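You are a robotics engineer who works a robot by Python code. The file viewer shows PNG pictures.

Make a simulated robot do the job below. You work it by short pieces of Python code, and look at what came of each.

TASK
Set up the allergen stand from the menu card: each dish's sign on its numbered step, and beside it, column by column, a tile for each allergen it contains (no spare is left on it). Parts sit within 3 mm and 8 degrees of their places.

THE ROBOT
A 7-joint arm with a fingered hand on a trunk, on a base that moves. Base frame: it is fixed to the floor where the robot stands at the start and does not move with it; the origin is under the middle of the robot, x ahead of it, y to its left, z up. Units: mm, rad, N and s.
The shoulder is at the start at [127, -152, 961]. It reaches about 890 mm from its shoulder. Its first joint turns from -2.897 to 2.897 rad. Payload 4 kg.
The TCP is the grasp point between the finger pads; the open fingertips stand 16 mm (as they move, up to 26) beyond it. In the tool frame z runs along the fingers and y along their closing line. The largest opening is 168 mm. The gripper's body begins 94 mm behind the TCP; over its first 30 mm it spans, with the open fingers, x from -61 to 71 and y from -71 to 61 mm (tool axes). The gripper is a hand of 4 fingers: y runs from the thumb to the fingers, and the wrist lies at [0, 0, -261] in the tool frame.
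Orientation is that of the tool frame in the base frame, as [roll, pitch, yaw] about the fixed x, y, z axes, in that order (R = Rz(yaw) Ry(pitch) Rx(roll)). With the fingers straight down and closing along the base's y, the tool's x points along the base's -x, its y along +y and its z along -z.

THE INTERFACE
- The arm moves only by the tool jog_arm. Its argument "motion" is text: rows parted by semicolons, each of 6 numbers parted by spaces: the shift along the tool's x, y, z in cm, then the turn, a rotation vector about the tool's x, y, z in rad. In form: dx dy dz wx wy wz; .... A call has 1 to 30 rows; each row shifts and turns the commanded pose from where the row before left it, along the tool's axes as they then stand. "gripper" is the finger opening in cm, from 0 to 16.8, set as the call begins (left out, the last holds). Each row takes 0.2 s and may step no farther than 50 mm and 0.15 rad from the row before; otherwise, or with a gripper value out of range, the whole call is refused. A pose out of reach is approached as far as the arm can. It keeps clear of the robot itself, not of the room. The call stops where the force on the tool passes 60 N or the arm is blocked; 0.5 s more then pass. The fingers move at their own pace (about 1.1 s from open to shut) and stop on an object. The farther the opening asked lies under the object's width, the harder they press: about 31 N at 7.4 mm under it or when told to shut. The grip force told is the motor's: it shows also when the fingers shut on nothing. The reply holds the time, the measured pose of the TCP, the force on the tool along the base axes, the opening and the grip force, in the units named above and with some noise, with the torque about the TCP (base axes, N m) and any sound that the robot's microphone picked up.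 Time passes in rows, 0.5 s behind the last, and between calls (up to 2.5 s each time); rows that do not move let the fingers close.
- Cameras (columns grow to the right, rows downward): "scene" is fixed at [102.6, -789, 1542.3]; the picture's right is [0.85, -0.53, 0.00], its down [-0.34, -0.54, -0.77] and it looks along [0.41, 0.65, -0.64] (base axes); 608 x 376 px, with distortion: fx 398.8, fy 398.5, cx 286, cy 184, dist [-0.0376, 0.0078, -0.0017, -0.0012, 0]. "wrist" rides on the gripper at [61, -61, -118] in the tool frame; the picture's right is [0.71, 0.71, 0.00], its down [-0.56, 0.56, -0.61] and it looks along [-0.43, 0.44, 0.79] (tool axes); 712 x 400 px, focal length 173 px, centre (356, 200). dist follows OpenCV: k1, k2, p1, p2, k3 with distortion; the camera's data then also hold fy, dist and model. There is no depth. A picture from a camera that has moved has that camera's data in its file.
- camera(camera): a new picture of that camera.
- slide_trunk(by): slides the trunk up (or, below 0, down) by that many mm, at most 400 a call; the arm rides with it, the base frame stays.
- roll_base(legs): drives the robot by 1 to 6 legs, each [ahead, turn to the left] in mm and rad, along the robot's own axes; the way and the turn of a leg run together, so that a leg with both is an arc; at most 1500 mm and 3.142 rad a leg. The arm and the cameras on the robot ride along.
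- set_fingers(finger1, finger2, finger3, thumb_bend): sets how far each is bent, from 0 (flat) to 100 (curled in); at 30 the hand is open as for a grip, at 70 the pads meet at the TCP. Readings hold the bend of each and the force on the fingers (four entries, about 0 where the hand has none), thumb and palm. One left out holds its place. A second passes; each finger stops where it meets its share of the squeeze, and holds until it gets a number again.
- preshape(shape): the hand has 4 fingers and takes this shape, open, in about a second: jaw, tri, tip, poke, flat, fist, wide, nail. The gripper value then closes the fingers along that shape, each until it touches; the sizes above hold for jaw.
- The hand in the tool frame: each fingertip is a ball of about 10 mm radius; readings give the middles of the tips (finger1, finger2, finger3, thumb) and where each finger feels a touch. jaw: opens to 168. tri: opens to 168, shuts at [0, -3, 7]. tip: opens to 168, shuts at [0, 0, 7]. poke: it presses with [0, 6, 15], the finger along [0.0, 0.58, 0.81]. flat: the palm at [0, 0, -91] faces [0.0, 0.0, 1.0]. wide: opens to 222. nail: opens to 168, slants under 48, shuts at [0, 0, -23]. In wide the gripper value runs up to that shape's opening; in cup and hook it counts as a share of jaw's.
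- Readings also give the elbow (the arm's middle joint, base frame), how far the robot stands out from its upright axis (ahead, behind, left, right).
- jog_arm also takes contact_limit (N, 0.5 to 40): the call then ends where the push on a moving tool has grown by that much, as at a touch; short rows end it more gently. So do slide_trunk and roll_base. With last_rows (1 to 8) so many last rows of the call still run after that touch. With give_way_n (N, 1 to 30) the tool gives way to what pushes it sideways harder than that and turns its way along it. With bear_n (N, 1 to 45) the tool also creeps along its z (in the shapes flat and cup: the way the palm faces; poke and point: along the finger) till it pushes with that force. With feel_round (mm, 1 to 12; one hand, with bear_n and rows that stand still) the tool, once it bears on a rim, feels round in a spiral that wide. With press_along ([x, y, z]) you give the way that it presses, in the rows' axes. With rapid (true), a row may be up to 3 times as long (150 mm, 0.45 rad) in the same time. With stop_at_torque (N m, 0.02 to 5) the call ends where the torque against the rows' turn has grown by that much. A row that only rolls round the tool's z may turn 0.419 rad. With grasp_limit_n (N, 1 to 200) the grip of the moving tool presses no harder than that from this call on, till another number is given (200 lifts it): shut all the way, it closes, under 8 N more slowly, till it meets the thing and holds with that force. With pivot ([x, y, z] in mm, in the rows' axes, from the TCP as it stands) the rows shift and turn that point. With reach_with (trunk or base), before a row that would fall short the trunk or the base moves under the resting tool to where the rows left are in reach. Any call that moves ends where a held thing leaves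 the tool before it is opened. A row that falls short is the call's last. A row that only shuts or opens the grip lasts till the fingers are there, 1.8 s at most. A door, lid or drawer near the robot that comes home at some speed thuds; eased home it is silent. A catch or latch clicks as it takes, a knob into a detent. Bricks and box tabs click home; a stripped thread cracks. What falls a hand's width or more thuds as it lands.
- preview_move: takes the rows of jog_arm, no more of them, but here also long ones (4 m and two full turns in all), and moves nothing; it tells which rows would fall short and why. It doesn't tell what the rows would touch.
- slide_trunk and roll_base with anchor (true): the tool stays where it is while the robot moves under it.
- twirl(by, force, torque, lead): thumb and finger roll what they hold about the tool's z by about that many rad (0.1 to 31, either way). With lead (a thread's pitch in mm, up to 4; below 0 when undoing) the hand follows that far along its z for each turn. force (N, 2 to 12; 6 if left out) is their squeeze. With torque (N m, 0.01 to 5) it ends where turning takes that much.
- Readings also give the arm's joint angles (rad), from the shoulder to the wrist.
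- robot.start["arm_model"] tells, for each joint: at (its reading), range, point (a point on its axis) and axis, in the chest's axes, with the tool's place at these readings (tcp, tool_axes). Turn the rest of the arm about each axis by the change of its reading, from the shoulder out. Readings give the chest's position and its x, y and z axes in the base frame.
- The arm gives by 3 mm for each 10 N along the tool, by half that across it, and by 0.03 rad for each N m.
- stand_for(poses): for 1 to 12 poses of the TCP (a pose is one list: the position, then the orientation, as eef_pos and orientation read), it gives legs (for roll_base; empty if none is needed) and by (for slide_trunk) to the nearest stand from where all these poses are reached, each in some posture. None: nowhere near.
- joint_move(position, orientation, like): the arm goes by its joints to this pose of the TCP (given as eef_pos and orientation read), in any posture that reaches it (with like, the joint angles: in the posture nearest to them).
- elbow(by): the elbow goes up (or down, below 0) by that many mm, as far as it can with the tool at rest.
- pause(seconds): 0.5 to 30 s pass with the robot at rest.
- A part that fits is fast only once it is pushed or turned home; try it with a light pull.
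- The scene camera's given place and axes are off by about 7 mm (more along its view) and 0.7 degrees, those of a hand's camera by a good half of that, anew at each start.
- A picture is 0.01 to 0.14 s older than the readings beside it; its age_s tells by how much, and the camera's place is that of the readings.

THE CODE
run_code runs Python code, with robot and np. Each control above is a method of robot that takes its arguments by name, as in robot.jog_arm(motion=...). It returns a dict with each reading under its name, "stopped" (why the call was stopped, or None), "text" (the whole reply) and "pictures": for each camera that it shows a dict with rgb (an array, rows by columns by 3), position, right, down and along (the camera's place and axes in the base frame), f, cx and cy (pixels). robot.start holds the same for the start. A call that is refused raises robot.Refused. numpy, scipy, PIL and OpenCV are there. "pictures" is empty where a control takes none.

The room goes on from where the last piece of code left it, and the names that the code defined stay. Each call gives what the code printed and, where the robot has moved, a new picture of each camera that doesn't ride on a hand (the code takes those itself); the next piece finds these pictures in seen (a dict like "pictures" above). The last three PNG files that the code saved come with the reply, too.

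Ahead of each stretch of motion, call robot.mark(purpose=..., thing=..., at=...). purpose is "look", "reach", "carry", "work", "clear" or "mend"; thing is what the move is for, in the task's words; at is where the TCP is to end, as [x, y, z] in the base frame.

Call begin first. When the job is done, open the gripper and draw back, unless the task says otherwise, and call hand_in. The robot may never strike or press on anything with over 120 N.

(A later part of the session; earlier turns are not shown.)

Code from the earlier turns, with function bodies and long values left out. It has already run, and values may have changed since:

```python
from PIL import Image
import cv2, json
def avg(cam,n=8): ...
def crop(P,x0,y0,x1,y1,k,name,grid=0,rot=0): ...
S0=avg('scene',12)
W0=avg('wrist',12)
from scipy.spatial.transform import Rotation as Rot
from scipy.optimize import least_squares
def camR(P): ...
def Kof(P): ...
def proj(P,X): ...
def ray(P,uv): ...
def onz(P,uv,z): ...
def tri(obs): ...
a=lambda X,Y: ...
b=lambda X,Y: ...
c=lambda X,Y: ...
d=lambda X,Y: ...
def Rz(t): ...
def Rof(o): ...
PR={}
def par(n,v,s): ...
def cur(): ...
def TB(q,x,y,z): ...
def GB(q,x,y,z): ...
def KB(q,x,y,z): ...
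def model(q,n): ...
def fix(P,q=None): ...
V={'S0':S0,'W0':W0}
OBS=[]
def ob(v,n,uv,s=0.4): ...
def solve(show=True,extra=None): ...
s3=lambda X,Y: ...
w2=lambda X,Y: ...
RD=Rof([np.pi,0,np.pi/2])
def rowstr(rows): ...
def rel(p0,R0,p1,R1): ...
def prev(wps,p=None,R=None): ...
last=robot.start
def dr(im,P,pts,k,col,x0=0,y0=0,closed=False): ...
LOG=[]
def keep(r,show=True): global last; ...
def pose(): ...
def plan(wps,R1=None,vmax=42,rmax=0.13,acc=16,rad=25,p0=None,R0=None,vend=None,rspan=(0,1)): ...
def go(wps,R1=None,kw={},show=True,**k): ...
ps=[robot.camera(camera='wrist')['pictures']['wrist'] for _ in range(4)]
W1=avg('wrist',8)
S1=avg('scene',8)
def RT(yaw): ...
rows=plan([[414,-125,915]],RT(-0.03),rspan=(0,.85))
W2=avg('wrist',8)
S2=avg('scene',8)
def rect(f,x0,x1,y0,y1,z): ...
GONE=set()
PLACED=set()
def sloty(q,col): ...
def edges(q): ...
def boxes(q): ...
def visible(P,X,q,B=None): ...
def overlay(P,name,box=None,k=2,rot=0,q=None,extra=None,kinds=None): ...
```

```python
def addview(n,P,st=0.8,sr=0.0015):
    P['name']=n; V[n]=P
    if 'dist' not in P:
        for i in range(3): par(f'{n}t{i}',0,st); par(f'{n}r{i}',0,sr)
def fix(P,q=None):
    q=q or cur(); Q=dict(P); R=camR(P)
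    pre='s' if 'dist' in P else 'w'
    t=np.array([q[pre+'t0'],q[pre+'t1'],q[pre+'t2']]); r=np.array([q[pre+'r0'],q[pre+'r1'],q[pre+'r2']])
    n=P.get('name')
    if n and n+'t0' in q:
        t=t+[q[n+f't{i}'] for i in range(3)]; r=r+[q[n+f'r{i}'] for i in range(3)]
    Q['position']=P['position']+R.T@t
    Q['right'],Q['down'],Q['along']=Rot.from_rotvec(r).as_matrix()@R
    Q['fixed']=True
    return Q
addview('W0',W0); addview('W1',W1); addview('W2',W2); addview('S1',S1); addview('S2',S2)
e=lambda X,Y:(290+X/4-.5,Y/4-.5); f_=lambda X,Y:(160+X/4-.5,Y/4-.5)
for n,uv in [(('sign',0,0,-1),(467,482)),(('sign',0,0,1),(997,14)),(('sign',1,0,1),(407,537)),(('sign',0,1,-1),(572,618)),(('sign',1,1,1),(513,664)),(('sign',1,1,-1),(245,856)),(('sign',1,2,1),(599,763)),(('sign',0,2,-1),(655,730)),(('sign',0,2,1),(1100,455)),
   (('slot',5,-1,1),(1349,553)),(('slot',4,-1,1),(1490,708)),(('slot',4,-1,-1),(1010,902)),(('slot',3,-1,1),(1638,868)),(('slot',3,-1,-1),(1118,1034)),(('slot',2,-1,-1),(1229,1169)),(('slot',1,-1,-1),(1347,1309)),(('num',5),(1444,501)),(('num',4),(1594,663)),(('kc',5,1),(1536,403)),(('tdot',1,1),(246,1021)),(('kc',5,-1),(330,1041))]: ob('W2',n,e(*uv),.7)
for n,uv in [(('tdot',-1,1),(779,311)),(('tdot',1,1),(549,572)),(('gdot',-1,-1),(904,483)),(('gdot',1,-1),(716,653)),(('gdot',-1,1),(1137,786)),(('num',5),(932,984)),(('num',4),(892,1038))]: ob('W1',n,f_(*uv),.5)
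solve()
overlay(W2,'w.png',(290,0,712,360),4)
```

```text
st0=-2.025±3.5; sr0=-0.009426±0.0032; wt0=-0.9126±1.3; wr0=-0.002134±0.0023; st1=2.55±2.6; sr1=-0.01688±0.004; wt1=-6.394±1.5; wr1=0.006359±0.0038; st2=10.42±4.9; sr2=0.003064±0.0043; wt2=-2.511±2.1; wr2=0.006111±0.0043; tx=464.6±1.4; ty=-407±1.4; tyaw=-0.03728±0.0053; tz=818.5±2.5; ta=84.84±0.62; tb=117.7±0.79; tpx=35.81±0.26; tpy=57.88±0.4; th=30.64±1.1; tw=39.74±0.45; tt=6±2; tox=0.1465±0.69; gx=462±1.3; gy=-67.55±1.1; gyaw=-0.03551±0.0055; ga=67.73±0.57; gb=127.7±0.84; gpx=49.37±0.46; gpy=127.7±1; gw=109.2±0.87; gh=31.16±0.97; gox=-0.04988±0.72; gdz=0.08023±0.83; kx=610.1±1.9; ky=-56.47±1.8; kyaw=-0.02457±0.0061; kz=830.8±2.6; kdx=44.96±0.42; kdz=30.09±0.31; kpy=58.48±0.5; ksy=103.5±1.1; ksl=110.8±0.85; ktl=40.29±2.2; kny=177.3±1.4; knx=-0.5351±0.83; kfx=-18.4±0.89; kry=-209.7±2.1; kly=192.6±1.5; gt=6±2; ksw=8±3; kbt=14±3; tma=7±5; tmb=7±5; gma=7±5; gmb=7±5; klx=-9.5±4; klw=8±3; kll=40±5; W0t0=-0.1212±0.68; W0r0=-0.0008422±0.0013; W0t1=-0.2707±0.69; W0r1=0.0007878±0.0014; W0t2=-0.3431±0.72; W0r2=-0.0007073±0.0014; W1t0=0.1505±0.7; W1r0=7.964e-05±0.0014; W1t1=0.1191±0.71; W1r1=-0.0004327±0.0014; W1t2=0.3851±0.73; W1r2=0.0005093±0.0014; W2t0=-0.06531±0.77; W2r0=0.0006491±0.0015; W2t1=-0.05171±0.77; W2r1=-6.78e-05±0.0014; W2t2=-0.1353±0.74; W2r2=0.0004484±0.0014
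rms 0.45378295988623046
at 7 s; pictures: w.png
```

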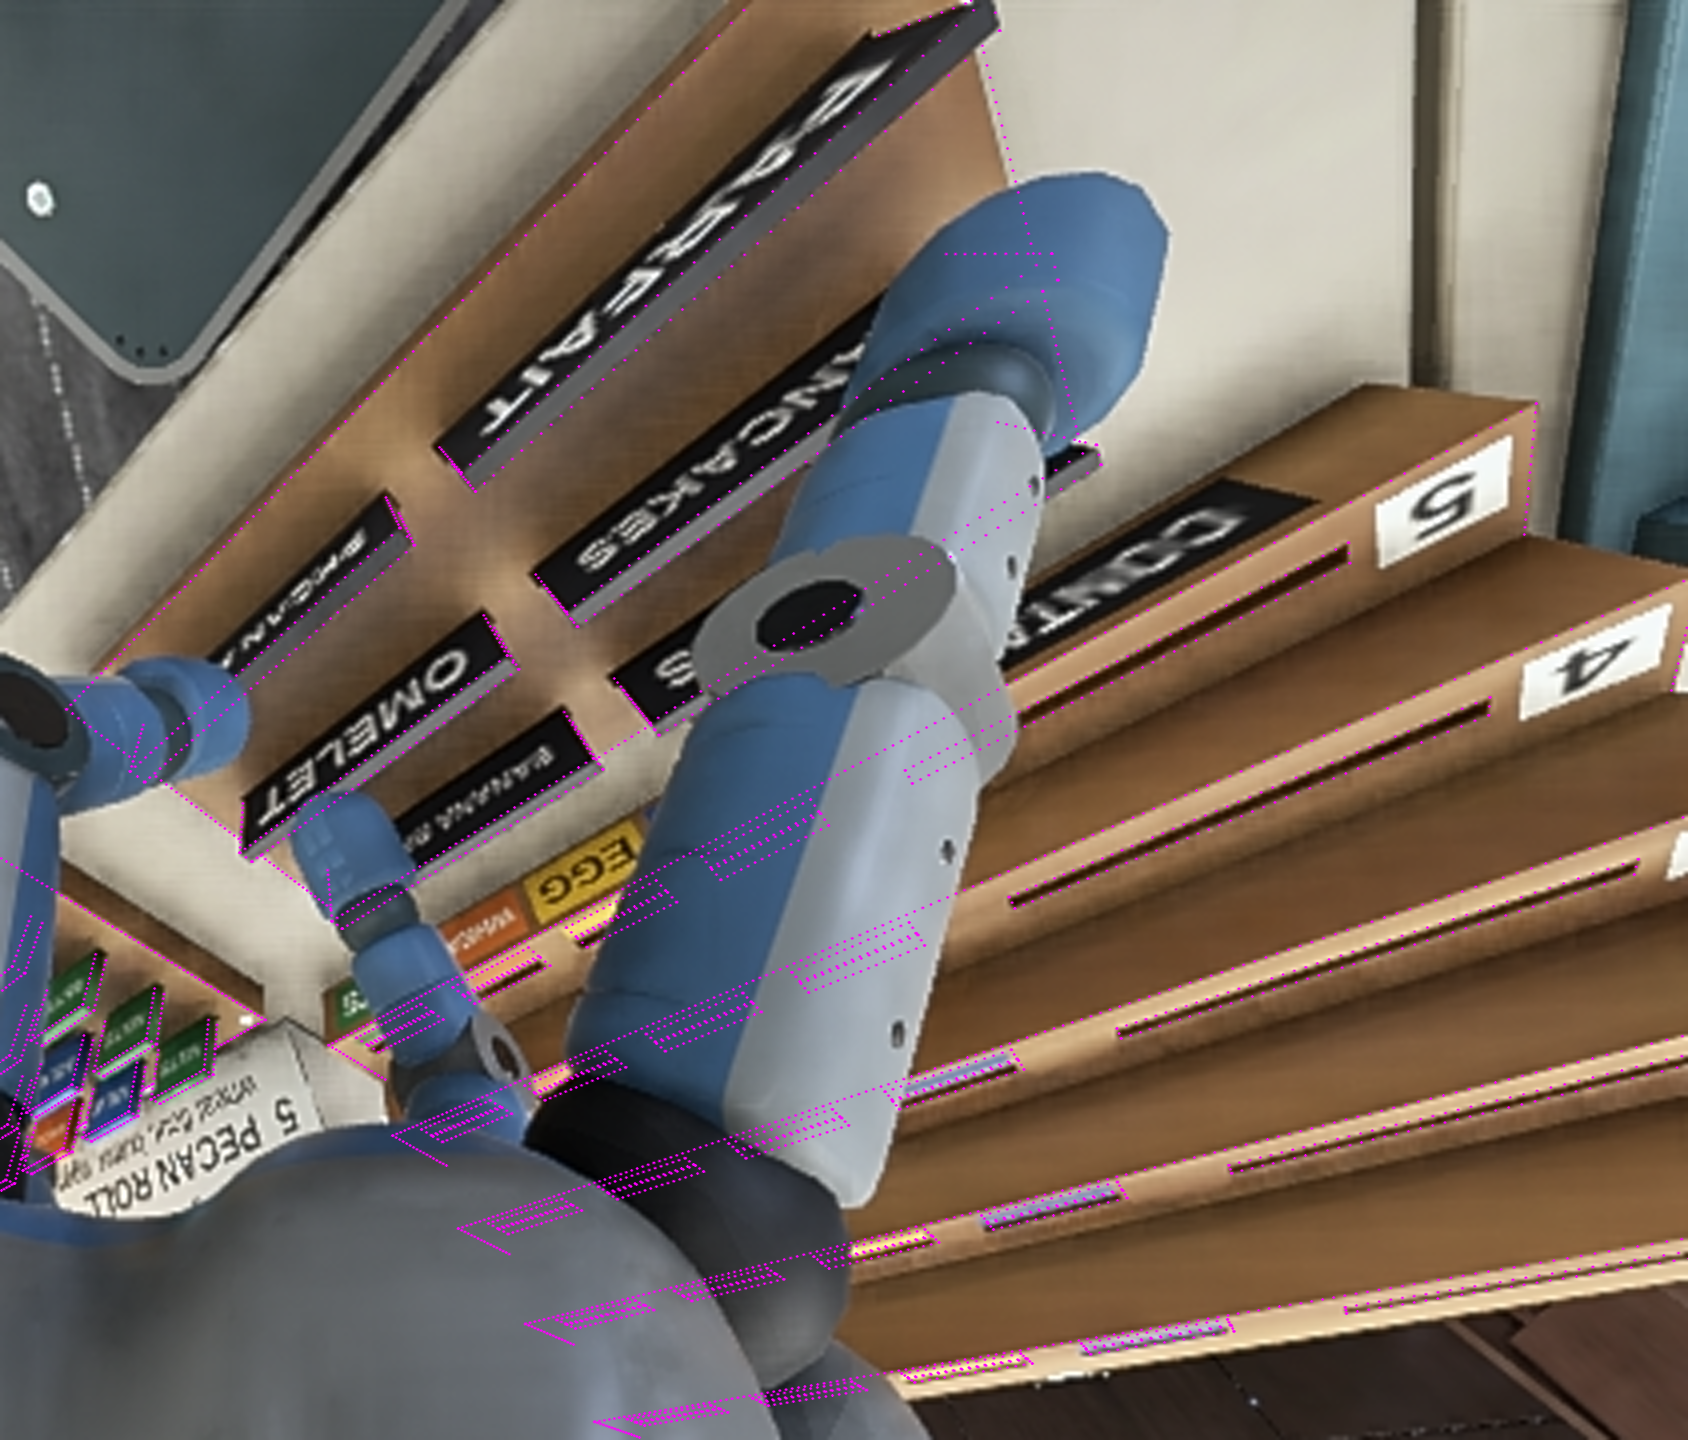

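```python
CAM_T=np.array([61,-61,-118.]); 
Rw0=camR(W0)@Rof(robot.start['orientation'])  # cam<-tool
print(Rw0, (W0['position']-np.array(robot.start['eef_pos']))@Rof(robot.start['orientation']))
for P,r in ((W1,LOG[1]),(W2,LOG[2])): print((camR(P)@Rof(r['orientation'])*1000).ravel(),(P['position']-np.array(r['eef_pos']))@Rof(r['orientation']))
al=-np.array([61,-61,0])/np.hypot(61,61)*0.6156+np.array([0,0,.788]); al/=np.linalg.norm(al); rt=np.array([1,1,0])/2**.5; RCT=np.array([rt,np.cross(al,rt),al]); print(RCT*1000)
def toolcam(q=None):
    return fix(dict(position=CAM_T,right=RCT[0],down=RCT[1],along=RCT[2],f=W0['f'],cx=356,cy=200),q)
def sph(C,c0,r,n=60):
    dv=c0-C['position']; L=np.linalg.norm(dv); dv/=L; u=np.cross(dv,[0.3,0.2,1]);u/=np.linalg.norm(u);v=np.cross(dv,u); t=np.linspace(0,2*np.pi,n)
    return c0-dv*r*r/L+r*np.sqrt(1-r*r/L/L)*(np.cos(t)[:,None]*u+np.sin(t)[:,None]*v)
def tipview(P,tips,name,box=(200,30,600,300),k=4):
    x0,y0,x1,y1=box
    im=cv2.resize(np.clip(P['rgb'],0,255).astype(np.uint8)[y0:y1,x0:x1],None,fx=k,fy=k,interpolation=cv2.INTER_CUBIC); C=toolcam()
    for t in tips: dr(im,C,sph(C,np.array(t,float),10),k,(255,255,0),x0,y0)
    Image.fromarray(im).save(name)
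tipview(W0,[[93,0,6.8],[0,93,6.8],[-93,0,6.8],[0,-93,6.8]],'a.png')
tipview(W2,[[123.7,0,-11.7],[0,20.5,6.4],[0,-20.5,6.4]],'b.png')
C=toolcam()
def onplane(C,uv,ax,val):
    dv=ray(C,uv); return C['position']+dv*(val-C['position'][ax])/dv[ax]
for w in (9,11,13):
    print(w,'th30',onplane(C,w2(497,316),0,w),'f1 30',onplane(C,w2(936,319),1,-w),'f1 5',onplane(C,w2(985,307),1,-w),'th65',onplane(C,w2(592,353),0,w),'f2 65',onplane(C,w2(830,527),0,w))
```

```text
[[ 0.71  0.71 -0.  ]
 [-0.56  0.56 -0.62]
 [-0.44  0.44  0.79]] [  61.01  -60.13 -117.77]
[ 706.05  708.16   -0.46 -558.55  556.49 -615.09 -435.33  434.54  788.46] [  62.52  -60.93 -119.27]
[ 707.38  706.83    1.99 -557.01  559.16 -614.07 -435.16  433.27  789.25] [  60.67  -60.71 -117.16]
[[ 707.11  707.11    0.  ]
 [-557.23  557.23 -615.63]
 [-435.32  435.32  788.04]]
9 th30 [  9.   -77.2  -45.76] f1 30 [ 76.24  -9.   -44.78] f1 5 [ 83.34  -9.   -50.1 ] th65 [  9.   -56.27 -36.  ] f2 65 [  9.    56.16 -36.71]
11 th30 [ 11.   -76.81 -48.27] f1 30 [ 75.85 -11.   -47.27] f1 5 [ 82.7 -11.  -52.4] th65 [ 11.   -56.63 -38.86] f2 65 [ 11.    51.79 -39.54]
13 th30 [ 13.   -76.42 -50.78] f1 30 [ 75.46 -13.   -49.75] f1 5 [ 82.06 -13.   -54.7 ] th65 [ 13.   -56.99 -41.72] f2 65 [ 13.    47.42 -42.37]
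at 7 s; pictures: a.png, b.png
```

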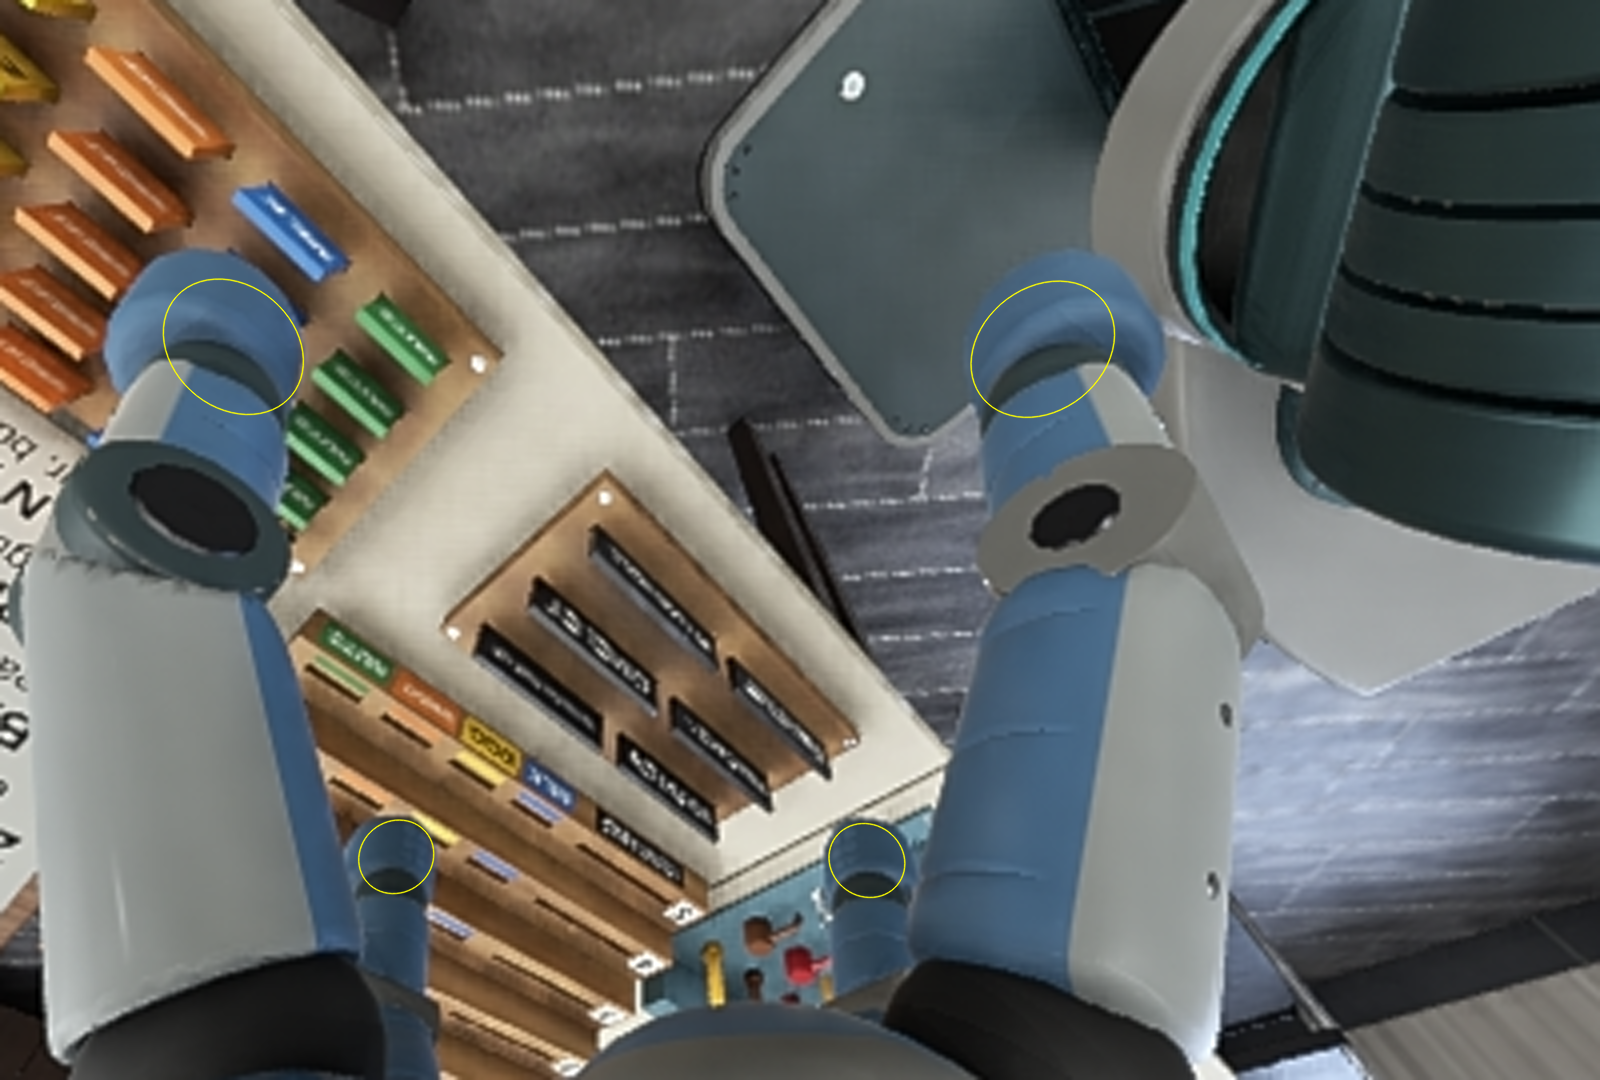

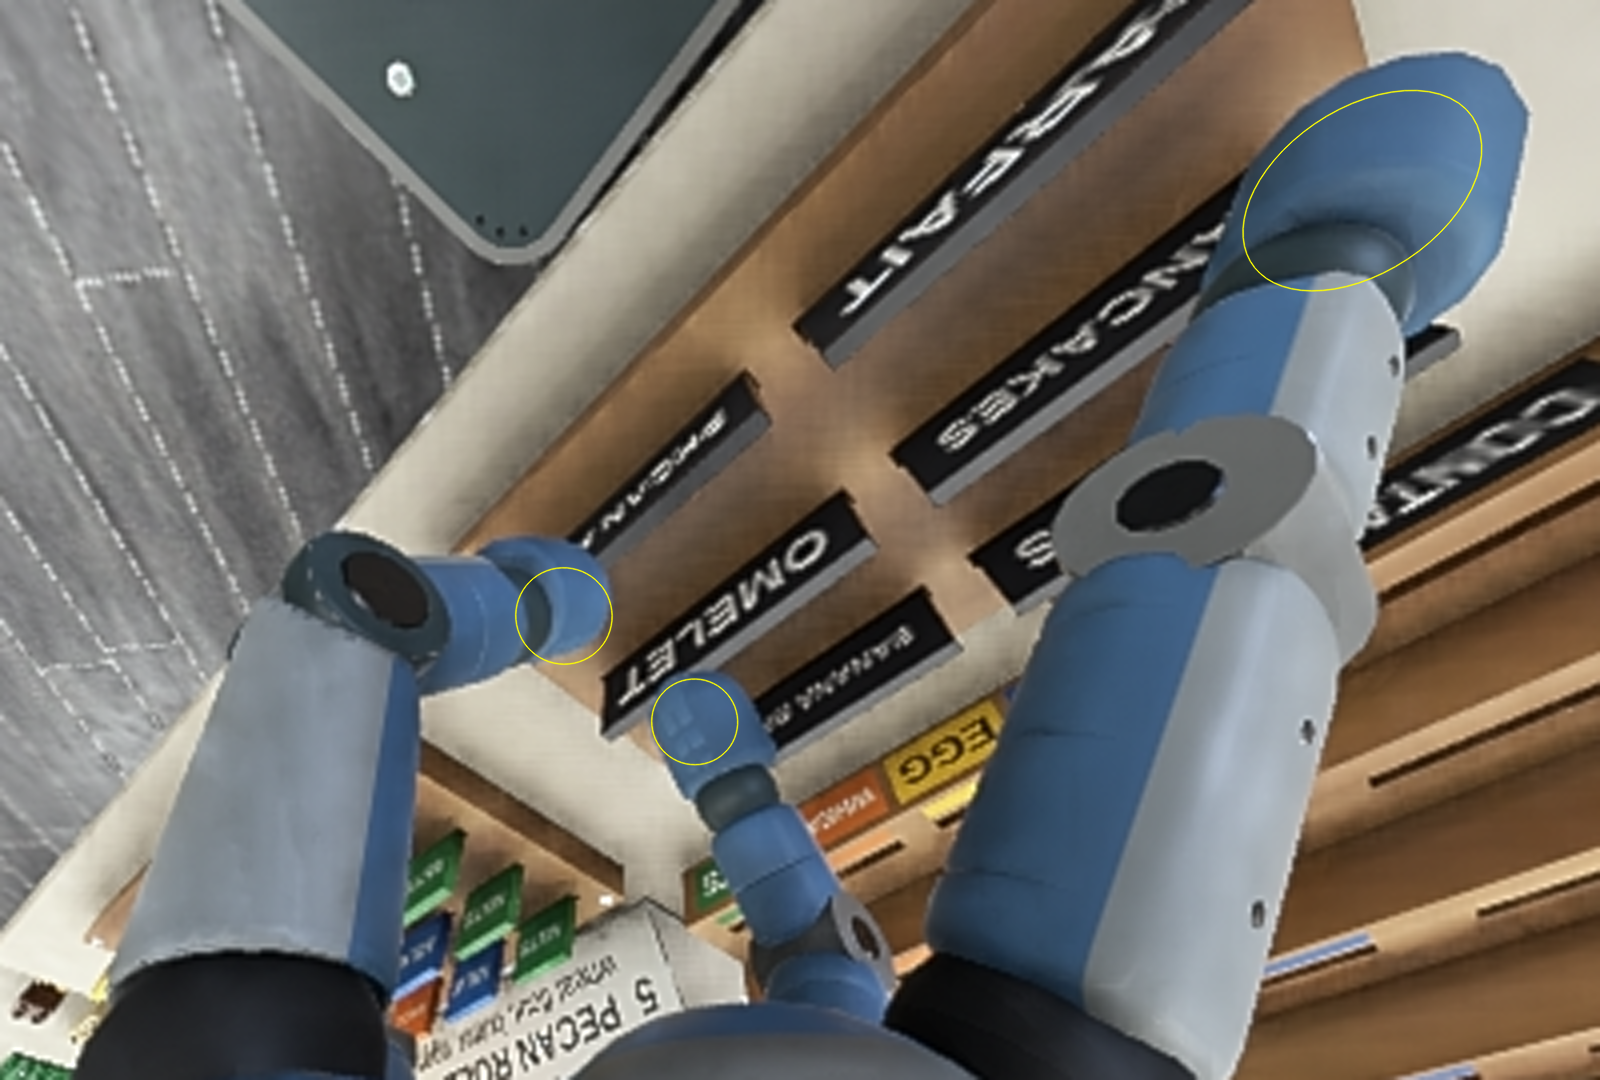

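```python
from scipy.ndimage import map_coordinates
for n,v,s in [('fr0',40,6),('fz0',-100,8),('fL1',66,8),('fL2',55,5),('fw',9.5,2),('fwt',9.5,2)]: par(n,v,s)
FD=np.array([[1,0,0],[0,1,0],[-1,0,0],[0,-1,0.]])
def joint(q,i,tip):
    r=np.dot(tip,FD[i]); dv=np.array([r-q['fr0'],tip[2]-q['fz0']]); L=np.linalg.norm(dv)
    ca=np.clip((q['fL1']**2+L*L-q['fL2']**2)/(2*q['fL1']*L),-1,1); t=np.arctan2(dv[0],dv[1])+np.arccos(ca)
    return FD[i]*(q['fr0']+q['fL1']*np.sin(t))+[0,0,q['fz0']+q['fL1']*np.cos(t)]
def toolpose(P):
    R=camR(P).T@RCT; return P['position']-R@CAM_T,R
T30=np.array([[93,0,6.8],[0,93,6.8],[-93,0,6.8],[0,-93,6.8]])
T7=T30.copy(); T7[0]=[122.2,0,-9.8]; T7[2]=[-122.2,0,-9.8]
T65=np.array([[123.7,0,-11.7],[0,20.5,6.5],[-123.7,0,-11.7],[0,-20.5,6.5]])
W0['tips']=T30;W1['tips']=T7;W2['tips']=T65
for s_,w_ in ((S0,W0),(S1,W1),(S2,W2)): s_['w']=w_
for k in ('fr0','fz0','fL1','fL2'): pass
for n,r_,z_ in (('30',76.7,-45.3),('65',56.2,-36.3),('5',83.3,-50.1)): par('J'+n,np.arctan2(r_-{'30':93,'65':20.5,'5':123.7}[n],{'30':6.8,'65':6.5,'5':-11.7}[n]-z_),.1)
def disc(q,i,tip,st,side):
    t=q['J'+st] if st!='7' else q['J5']+(q['J30']-q['J5'])*2/25
    return tip+q['fL2']*(FD[i]*np.sin(t)-np.array([0,0,np.cos(t)]))+np.array(side)*(q['fwt'] if i==3 else q['fw'])
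DW=[(3,T30,'30',(1,0,0),(200+194/4-.5,30+511/4-.5)),(0,T30,'30',(0,-1,0),(200+1076/4-.5,30+516/4-.5)),(0,T65,'5',(0,-1,0),(200+1170/4-.5,30+495/4-.5)),(3,T65,'65',(1,0,0),(200+384/4-.5,30+589/4-.5)),(1,T65,'65',(1,0,0),(200+864/4-.5,30+936/4-.5))]
DS=[(W0,2,'30',(0,-1,0),a(486,421)),(W0,0,'30',(0,-1,0),(186.1,170.6)),(W1,0,'7',(0,-1,0),(150+430/5-.5,60+461/5-.5)),(W1,2,'7',(0,-1,0),(150+802/5-.5,60+342/5-.5)),(W2,3,'65',(-1,0,0),(170+305/6-.5,60+790/6-.5)),(W2,1,'65',(-1,0,0),(170+567/6-.5,60+699/6-.5))]
def truetool(P,q):
    Cc=fix(P,q); Ct=toolcam(q); R=camR(Cc).T@camR(Ct); return Cc['position']-R@Ct['position'],R
def fingres(q,C):
    Ct=toolcam(q); r=[]
    for i,T,st,side,uv in DW: r.append((proj(Ct,disc(q,i,T[i],st,side))[0]-uv)/.5)
    for P,i,st,side,uv in DS:
        p,R=truetool(P,q); r.append((proj(C['S0'],p+R@disc(q,i,P['tips'][i],st,side))[0]-uv)/.35)
    r.append([(np.linalg.norm(disc(q,0,np.array([t[0],0,t[1]]),st,(0,0,0))-[q['fr0'],0,q['fz0']])-q['fL1'])/.3 for st,t in (('30',(93,6.8)),('65',(20.5,6.5)),('5',(123.7,-11.7)))])
    return np.concatenate(r)
OBS[:]=[o for o in OBS if o[1][0]!='xyz']
def segdist(o,D,A,B):
    # distance of segments o->o+D to segment AB (sampled)
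    S=A+np.linspace(0,1,8)[:,None]*(B-A); t=np.clip(((S-o)@D.T)/(D*D).sum(1),0,1)
    return np.linalg.norm(o+t[...,None]*D[None]-S[:,None],axis=2).min(0)
def handfree(P,C,X,q):
    Wv=P.get('w',P); p,R=truetool(Wv,q); o=C['position']; D=X-o; ok=np.ones(len(X),bool)
    for i,t in enumerate(Wv['tips']):
        J=joint(q,i,t); Bs=FD[i]*q['fr0']+[0,0,q['fz0']]
        ok&=segdist(o,D,p+R@t,p+R@J)>15.5; ok&=segdist(o,D,p+R@J,p+R@Bs)>17
    if 'dist' in P:
        ok&=segdist(o,D,p+R@[0,0,-120],p+R@[0,0,-280])>75; ok&=segdist(o,D,p+R@[0,0,-150],p+R@[65,-65,-120])>30
    else:
        uv=proj(C,X); ok&=uv[:,1]<np.interp(uv[:,0],[0,165,175,215,300,345,365,410,425,500,540,712],[398,398,340,295,292,290,278,278,278,300,398,398])
    if Wv.get('held') is not None:
        hw=Wv['held']/2+4; oo=R.T@(o-p)-[0,0,23]; dd=D@R; h=np.array([hw,7,27]); t1=(-h-oo)/dd; t2=(h-oo)/dd; tn=np.minimum(t1,t2).max(1); tf=np.maximum(t1,t2).min(1); ok&=~((tn<tf)&(tn<1))
    return ok
def measure(P,q,rng=1.5,minsep=2.6,thr=9):
    C=fix(P,q); E=edges(q); im=P['rgb']; H,Wd=im.shape[:2]; gone=P.get('gone',set())
    global GONE,PLACED
    sv=(GONE,PLACED); GONE,PLACED=gone,P.get('placed',set()); B=boxes(q); GONE,PLACED=sv
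    keys=[];ts=[];X=[];Dr=[]
    for n,(A,Bb) in E.items():
        if (n[0].rstrip('v'),)+n[1:3] in gone: continue
        if min((A-C['position'])@C['along'],(Bb-C['position'])@C['along'])<15: continue
        uv=proj(C,[A,Bb]); L=np.linalg.norm(uv[1]-uv[0])
        if L<3.5 or L>3000: continue
        m=int(min(max(1,L/7),14))
        for t in (np.arange(m)+1)/(m+1): keys.append(n); ts.append(t); X.append(A+t*(Bb-A)); Dr.append((Bb-A)/np.linalg.norm(Bb-A))
    X=np.array(X);Dr=np.array(Dr); uv=proj(C,X); tg=proj(C,X+Dr*.5)-uv; tg/=np.linalg.norm(tg,axis=1)[:,None]; nr=np.c_[-tg[:,1],tg[:,0]]
    ok=visible(C,X,q,B)&handfree(P,C,X,q)&(uv[:,0]>5)&(uv[:,0]<Wd-6)&(uv[:,1]>5)&(uv[:,1]<H-6)
    # edge map of visible model edges, to skip crowded ones
    pts=[];ids=[];kl=list(E)
    for j,n in enumerate(kl):
        if (n[0].rstrip('v'),)+n[1:3] in gone: continue
        A,Bb=E[n]; m=max(4,int(np.linalg.norm(Bb-A)/1.2)); pts.append(A+np.linspace(0,1,m)[:,None]*(Bb-A)); ids+= [j]*m
    pts=np.vstack(pts); ids=np.array(ids); vv=visible(C,pts,q,B); pu=proj(C,pts[vv]); ids=ids[vv]
    from scipy.spatial import cKDTree
    tr=cKDTree(pu); kid={n:j for j,n in enumerate(kl)}
    s=np.arange(-rng-1,rng+1.01,.25); out=[]
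    for i in np.where(ok)[0]:
        nb=np.array(tr.query_ball_point(uv[i],minsep),int)
        nb=nb[ids[nb]!=kid[keys[i]]]
        if len(nb) and (np.abs((pu[nb]-uv[i])@tg[i])<1.0).any(): continue
        g=uv[i]+s[:,None,None]*nr[i]+np.array([-1,0,1.])[None,:,None]*tg[i]
        pr=np.stack([map_coordinates(P['spl'][ch],[g[...,1],g[...,0]],order=3,prefilter=False).mean(1) for ch in range(3)],1)
        gr=np.linalg.norm(pr[4:]-pr[:-4],axis=1)/3**.5; ss=s[2:-2]; j=gr.argmax()
        if j<1 or j>len(gr)-2 or gr[j]<thr: continue
        off=ss[j]+.25*(gr[j-1]-gr[j+1])/(2*(gr[j-1]-2*gr[j]+gr[j+1]))
        out.append((keys[i],ts[i],uv[i]+off*nr[i],nr[i],off))
    return out
from scipy.ndimage import spline_filter
def prep(P): P['spl']=[spline_filter(P['rgb'][...,ch]) for ch in range(3)]
EM={}
def edgeres(q,C,views=None):
    E=edges(q); r=[]
    for v in (views or EM):
        M=EM[v]
        if not M: continue
        X=np.array([E[k][0]+t*(E[k][1]-E[k][0]) for k,t,*_ in M]); uv=np.array([m[2] for m in M]); nr=np.array([m[3] for m in M])
        r.append(((proj(C[v],X)-uv)*nr).sum(1)/.6)
    return np.concatenate(r)
import time; t0=time.time()
solve(False,fingres)
for P in V.values(): prep(P)
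for it in range(2):
    for v in ('W0','W1','W2','S1'): EM[v]=measure(V[v],cur()); print(v,len(EM[v]),np.std([m[4] for m in EM[v]]))
    solve(it==1,lambda q,C:np.r_[fingres(q,C),edgeres(q,C)])
q=cur(); print(fingres(q,{v:fix(P,q) for v,P in V.items()})); print(time.time()-t0); print(truetool(W2,q), last['eef_pos'])
```

```text
W0 181 0.5942712026850796
W1 251 0.4507698861218843
W2 168 0.47892792252273225
S1 109 0.4179526553219542
W0 192 0.5439435257451121
W1 250 0.4686711766852314
W2 160 0.26812553282299756
S1 109 0.4081651390993121
st0=-4.712±2.7; sr0=-0.01008±0.0017; wt0=-0.3864±0.34; wr0=-0.00337±0.0015; st1=0.8198±1.7; sr1=-0.02084±0.0031; wt1=-3.289±0.88; wr1=0.007733±0.0024; st2=4.368±3.2; sr2=0.005442±0.0024; wt2=-5.876±1.1; wr2=0.005935±0.0029; tx=466.1±1.1; ty=-408.2±1; tyaw=-0.03754±0.0035; tz=819.2±2; ta=85.45±0.51; tb=118.4±0.6; tpx=36.25±0.16; tpy=58.38±0.28; th=32.49±0.45; tw=39.82±0.27; tt=6.132±0.13; tox=0.02814±0.33; gx=463.4±0.85; gy=-67.04±0.87; gyaw=-0.03602±0.0036; ga=68.1±0.51; gb=127.8±0.7; gpx=50.23±0.29; gpy=129.2±0.74; gw=110.4±0.67; gh=34.01±0.68; gox=-0.3634±0.41; gdz=-0.8395±0.6; kx=611.9±1.3; ky=-56.16±1.5; kyaw=-0.02482±0.0041; kz=833.3±2.1; kdx=45.44±0.3; kdz=30.24±0.2; kpy=58.74±0.44; ksy=104.6±1; ksl=112±0.68; ktl=40.5±2.2; kny=179.3±1.2; knx=0.001814±0.7; kfx=-18.29±0.35; kry=-212.4±1.4; kly=195.1±1.2; gt=5.73±0.16; ksw=6.455±0.43; kbt=14±3; tma=7.772±0.44; tmb=7.171±0.38; gma=7.986±0.47; gmb=9.253±0.56; klx=-9.5±4; klw=8±3; kll=40±5; W0t0=-0.2849±0.6; W0r0=-0.0004102±0.0012; W0t1=-0.4111±0.59; W0r1=0.001562±0.0013; W0t2=-0.3349±0.61; W0r2=-0.001729±0.0012; W1t0=-0.5168±0.61; W1r0=0.001194±0.0012; W1t1=0.4756±0.61; W1r1=-5.721e-05±0.0012; W1t2=0.4674±0.56; W1r2=0.000819±0.0012; W2t0=-0.1654±0.64; W2r0=-0.001488±0.0015; W2t1=-0.5169±0.72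; W2r1=-0.0007867±0.0014; W2t2=-0.5466±0.63; W2r2=0.0006411±0.0013; fr0=41.59±2.6; fz0=-103.9±4.9; fL1=63.16±5.5; fL2=60.34±1.1; fw=9.875±0.42; fwt=9.977±0.46; J30=-0.2764±0.0072; J65=0.626±0.014; J5=-0.7428±0.015
rms 0.611880180996156
W2 ('kc', 5, -1) [-0.74  1.64]
[ 0.44  0.27  0.92 -0.12 -0.51 -0.49 -0.29 -0.02 -0.34  0.36 -0.85  0.33  0.52 -0.92 -0.73  0.89  1.   -1.56  0.43  0.28  0.12  0.49  0.13 -0.08
 -0.06]
27.90588116645813
(array([ 412.41, -124.58,  915.27]), array([[ 0.03,  1.  , -0.  ],
       [ 1.  , -0.03, -0.  ],
       [-0.  , -0.  , -1.  ]])) [413.1, -124.9, 916.3]
at 7 s; pictures: none, as the robot has not moved
```

```python
for k,v,s in [('tpx',36,.08),('tpy',58,.12),('kdx',45,.1),('kdz',30,.08),('gpx',50,.15),('gpy',128,.4),('kpy',58,.25),('gw',110,.3),('gdz',0,.1)]: PR[k][1]=v; PR[k][2]=s
solve(True,lambda q,C:np.r_[fingres(q,C),edgeres(q,C)])
q=cur(); p0,R0=truetool(W2,q); print(p0,Rot.from_matrix(R0).as_euler('xyz')*1000)
tgt=model(q,('sign',1,0,0)); print(tgt)
robot.mark(purpose='reach',thing='PECAN ROLL sign',at=[float(x) for x in tgt+[0,0,1.5]])
go([tgt+[0,0,1.8]],RT(q['gyaw']),p0=p0,R0=R0,vmax=22,acc=10,vend=6)
def snap(n,held=None,k=6):
    P=avg('wrist',k); tp=np.array(last['fingertips'],float); P['tips']=tp; P['held']=held; P['gone']=set(GONE); P['placed']=set(PLACED); P['name']=n; P['read']={k:v for k,v in last.items() if k!='pictures'}; prep(P); return P
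W3=snap('W3'); print(truetool(W3,q)[0])
overlay(W3,'w.png',(250,40,550,300),5,rot=2)
S3=avg('scene',6); crop(S3,190,150,320,260,10,'s.png')
```

```text
st0=-5.12±2.6; sr0=-0.01067±0.0015; wt0=-0.4834±0.34; wr0=-0.003113±0.0014; st1=0.5736±1.6; sr1=-0.02067±0.003; wt1=-2.808±0.85; wr1=0.007219±0.0023; st2=8.914±1.6; sr2=0.004841±0.0023; wt2=-5.681±1.1; wr2=0.004743±0.0027; tx=465.5±0.99; ty=-406.8±0.7; tyaw=-0.03817±0.0034; tz=821±1.5; ta=84.94±0.39; tb=117.7±0.38; tpx=36.01±0.057; tpy=58±0.095; th=32.49±0.42; tw=39.55±0.21; tt=6.09±0.13; tox=-0.04911±0.32; gx=462.7±0.79; gy=-67.82±0.71; gyaw=-0.03703±0.0035; ga=67.62±0.44; gb=127.1±0.53; gpx=49.96±0.12; gpy=128.2±0.32; gw=109.9±0.26; gh=33.32±0.52; gox=-0.1744±0.33; gdz=-0.02558±0.1; kx=610.2±0.9; ky=-57.73±1.2; kyaw=-0.02573±0.0038; kz=835.8±1.6; kdx=45.04±0.092; kdz=30.03±0.072; kpy=58.11±0.21; ksy=104.4±0.74; ksl=111.2±0.48; ktl=40.22±2.1; kny=178.6±0.82; knx=0.0665±0.69; kfx=-18.13±0.33; kry=-210.4±0.9; kly=194.2±0.81; gt=5.691±0.16; ksw=6.403±0.43; kbt=14±3; tma=7.733±0.44; tmb=7.121±0.38; gma=7.889±0.46; gmb=9.034±0.54; klx=-9.5±4; klw=8±3; kll=40±5; W0t0=-0.3707±0.6; W0r0=-0.0002865±0.0011; W0t1=-0.2935±0.58; W0r1=0.001599±0.0013; W0t2=0.07719±0.56; W0r2=-0.001546±0.0012; W1t0=-0.2713±0.57; W1r0=0.0009173±0.0012; W1t1=0.338±0.59; W1r1=-0.0002247±0.0012; W1t2=0.6454±0.56; W1r2=0.0007883±0.0011; W2t0=-0.5546±0.63; W2r0=-0.00146±0.0014; W2t1=-0.06905±0.63; W2r1=-0.0005478±0.0013; W2t2=-0.898±0.62; W2r2=0.0005124±0.0013; fr0=42.01±2.5; fz0=-104.4±4.9; fL1=62.88±5.5; fL2=60.76±1.1; fw=9.576±0.39; fwt=9.875±0.46; J30=-0.2811±0.0067; J65=0.6165±0.013; J5=-0.7454±0.015
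rms 0.6135672170933457
W2 ('kc', 5, -1) [-0.82  1.79]
[ 412.19 -124.97  915.82] [-3140.43     3.89  1541.12]
[ 410.26 -130.02  854.33]
t 8.6 p [412.8, -129.2, 856.4] o [3.138, -0.003, 1.53] F [-0.3, 0.1, 0.8] w 22.3 gf 0.1 ff [0.1, 0.0, 0.1, 0.0, 0.0, 0.1]   
[ 411.8  -131.44  856.3 ]
at 9 s; pictures: scene, w.png, s.png
```

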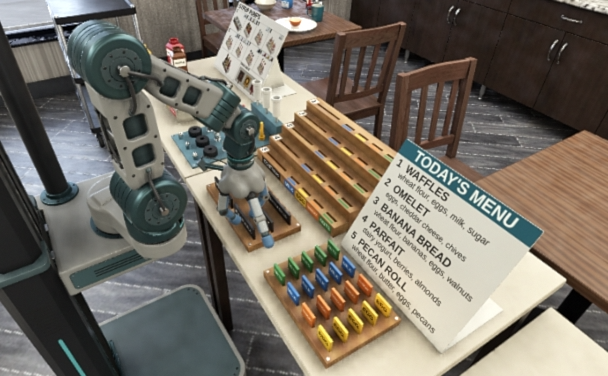

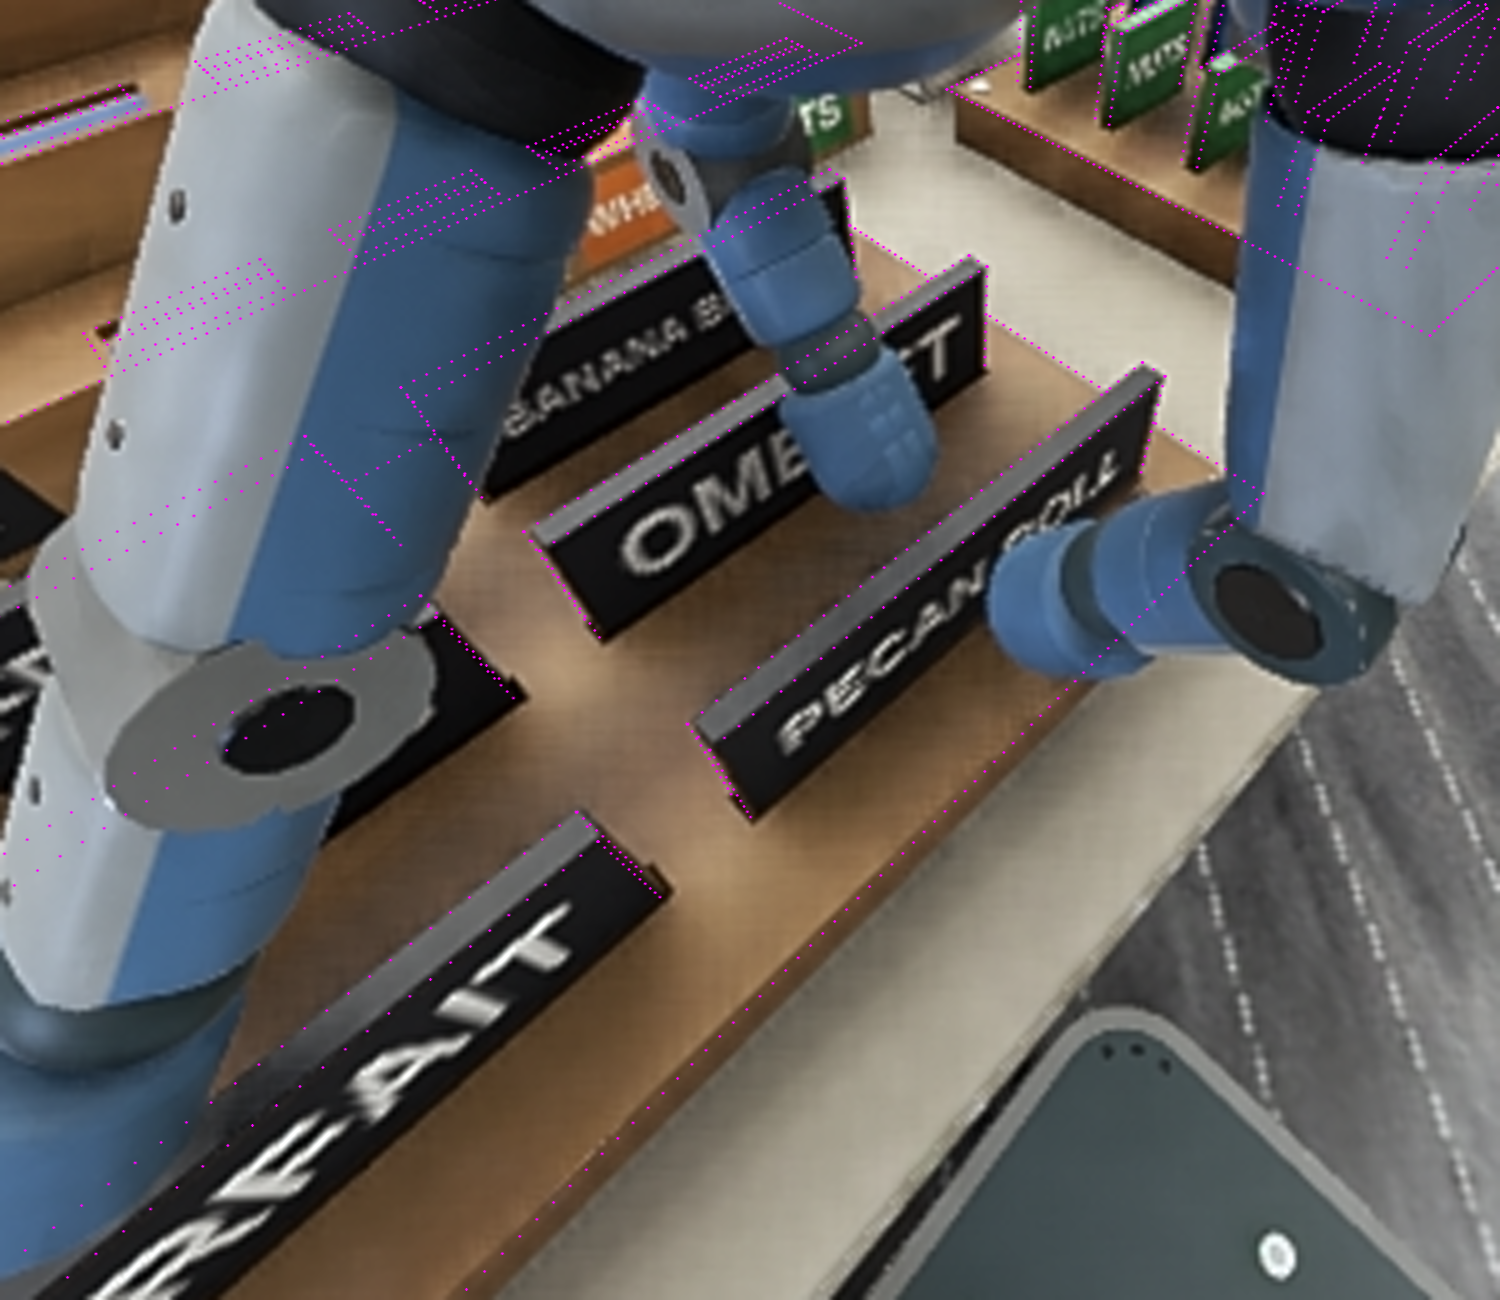

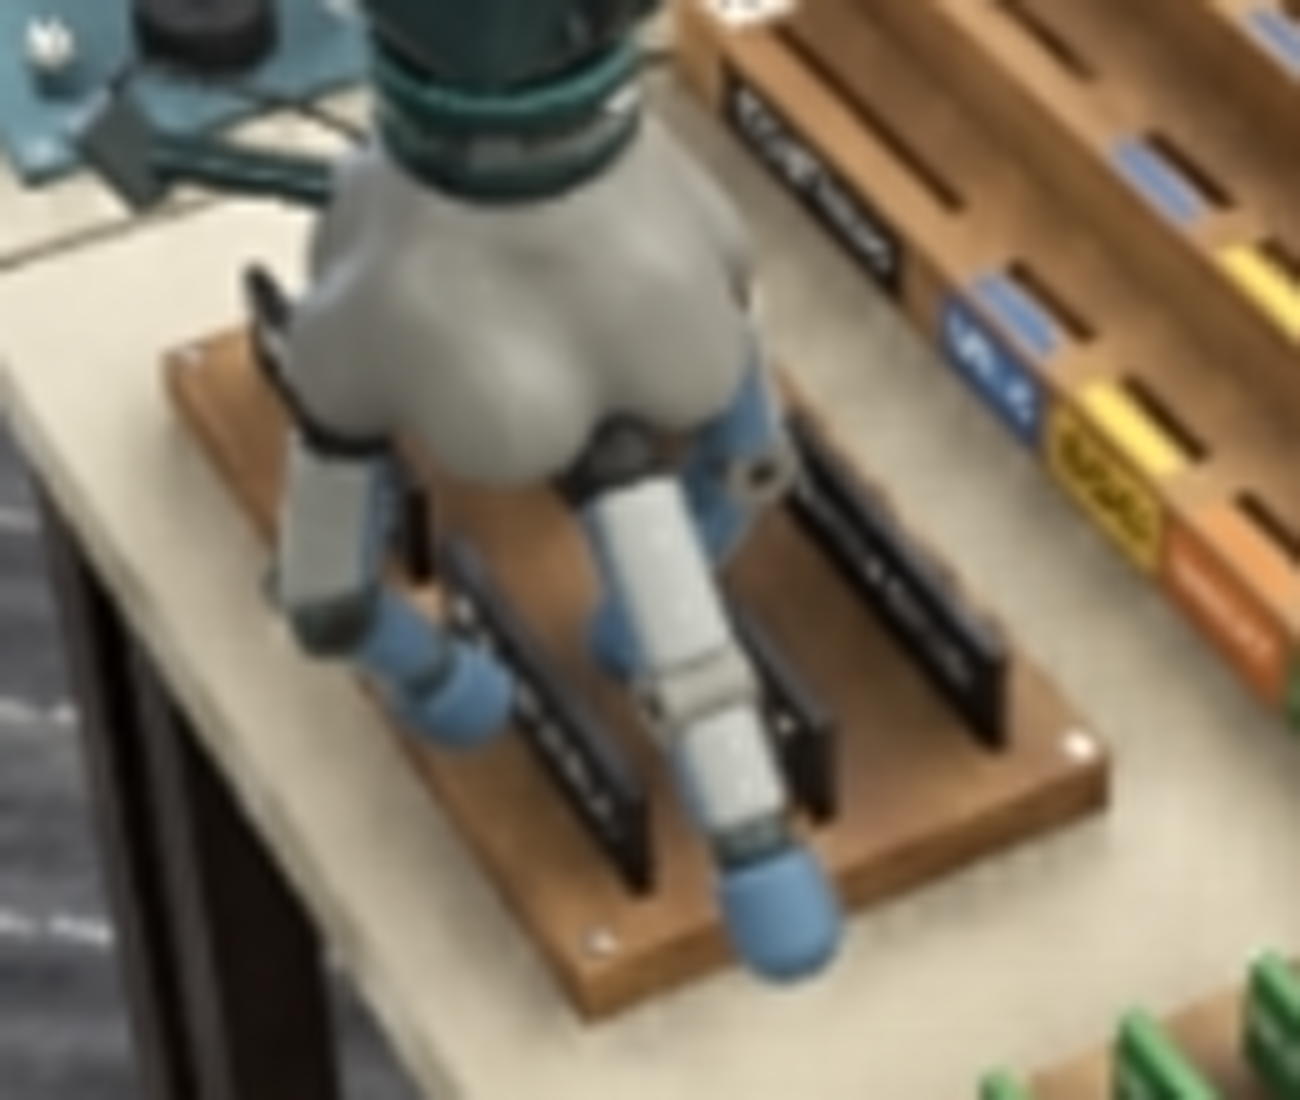

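```python
def locate(P,q=None,show=True,kinds=None):
    q=dict(q or cur()); n=P['name']; ks=[n+f't{i}' for i in range(3)]+[n+f'r{i}' for i in range(3)]
    sg=np.array([1.0]*3+[.002]*3); x=np.array([q.get(k,0.) for k in ks]); E=edges(q)
    for rng in (2.5,1.5,1.25):
        q.update(zip(ks,x)); M=measure(P,q,rng=rng,minsep=max(2.6,rng*1.6))
        if kinds: M=[m for m in M if m[0][0] in kinds]
        X=np.array([E[k][0]+t*(E[k][1]-E[k][0]) for k,t,*_ in M]); uv=np.array([m[2] for m in M]); nr=np.array([m[3] for m in M])
        def res(x):
            q.update(zip(ks,x)); return np.r_[((proj(fix(P,q),X)-uv)*nr).sum(1)/.4,x/sg]
        o=least_squares(res,x,x_scale=sg,loss='soft_l1',f_scale=1.5); x=o.x
    q.update(zip(ks,x)); P['q']=q; P['M']=M
    p,R=truetool(P,q); P['p'],P['R']=p,R
    if show: print(n,'edges',len(M),'rms %.2f'%(.4*np.sqrt((o.fun[:-6]**2).mean())),'dt',x[:3],'dr',x[3:]*1e3,'TCP',p,'rot',Rot.from_matrix(R@RD.T).as_rotvec()*1e3)
    return p,R
def refit(show=True):
    solve(False,lambda q,C:np.r_[fingres(q,C),edgeres(q,C)])
    q=cur()
    if show: print('; '.join(f'{k}={x:.4g}' for k,x in q.items() if k[0] not in 'WSs'))
def adopt(P):
    addview(P['name'],P,1.0,.002)
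    for i in range(3):
        for c_ in 'tr': PR[P['name']+f'{c_}{i}'][0]=P['q'][P['name']+f'{c_}{i}']
    EM[P['name']]=P['M']
locate(W3); adopt(W3); refit(); p,R=locate(W3); q=cur()
for en in (1,0,-1): print(R.T@(model(q,('sign',1,0,en))-p))
tipview(W3,[[0,20.5,6.5],[0,-20.5,6.5]],'a.png',(300,140,440,240),10)
print(last['fingertips'])
```

```text
W3 edges 195 rms 0.28 dt [-0.48  0.59 -1.23] dr [-4.05 -2.35  3.64] TCP [ 411.17 -130.96  857.26] rot [  7.5   -0.24 -35.92]
wt0=-0.503; wr0=-0.003415; wt1=-2.753; wr1=0.007136; wt2=-5.74; wr2=0.004598; tx=465.4; ty=-407; tyaw=-0.03886; tz=820.8; ta=84.95; tb=117.7; tpx=36.01; tpy=57.99; th=32.54; tw=39.53; tt=6.083; tox=-0.02242; gx=463; gy=-67.87; gyaw=-0.03797; ga=67.69; gb=127.1; gpx=49.99; gpy=128.2; gw=109.9; gh=33.48; gox=-0.3009; gdz=-0.06782; kx=610.2; ky=-58.04; kyaw=-0.02628; kz=835.8; kdx=45.05; kdz=30.03; kpy=58.11; ksy=104.5; ksl=111.1; ktl=40.21; kny=178.6; knx=0.089; kfx=-18.12; kry=-210.4; kly=194.2; gt=5.568; ksw=6.379; kbt=14; tma=7.698; tmb=7.044; gma=7.737; gmb=8.606; klx=-9.5; klw=8; kll=40; fr0=42.01; fz0=-104.4; fL1=62.82; fL2=60.79; fw=9.562; fwt=9.853; J30=-0.2807; J65=0.6163; J5=-0.7448
W3 edges 196 rms 0.21 dt [-0.2   0.25 -0.88] dr [-2.33 -1.59  2.6 ] TCP [ 411.4  -130.96  856.94] rot [  6.29  -1.47 -37.2 ]
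[55.83 -1.06  3.04]
[ 0.9  -1.1   2.69]
[-54.04  -1.14   2.35]
[[124.2, 0.2, -11.5], [-0.7, 20.6, 7.0], [-123.3, 0.1, -11.9], [-0.5, -20.3, 5.7]]
at 9 s; pictures: a.png
```

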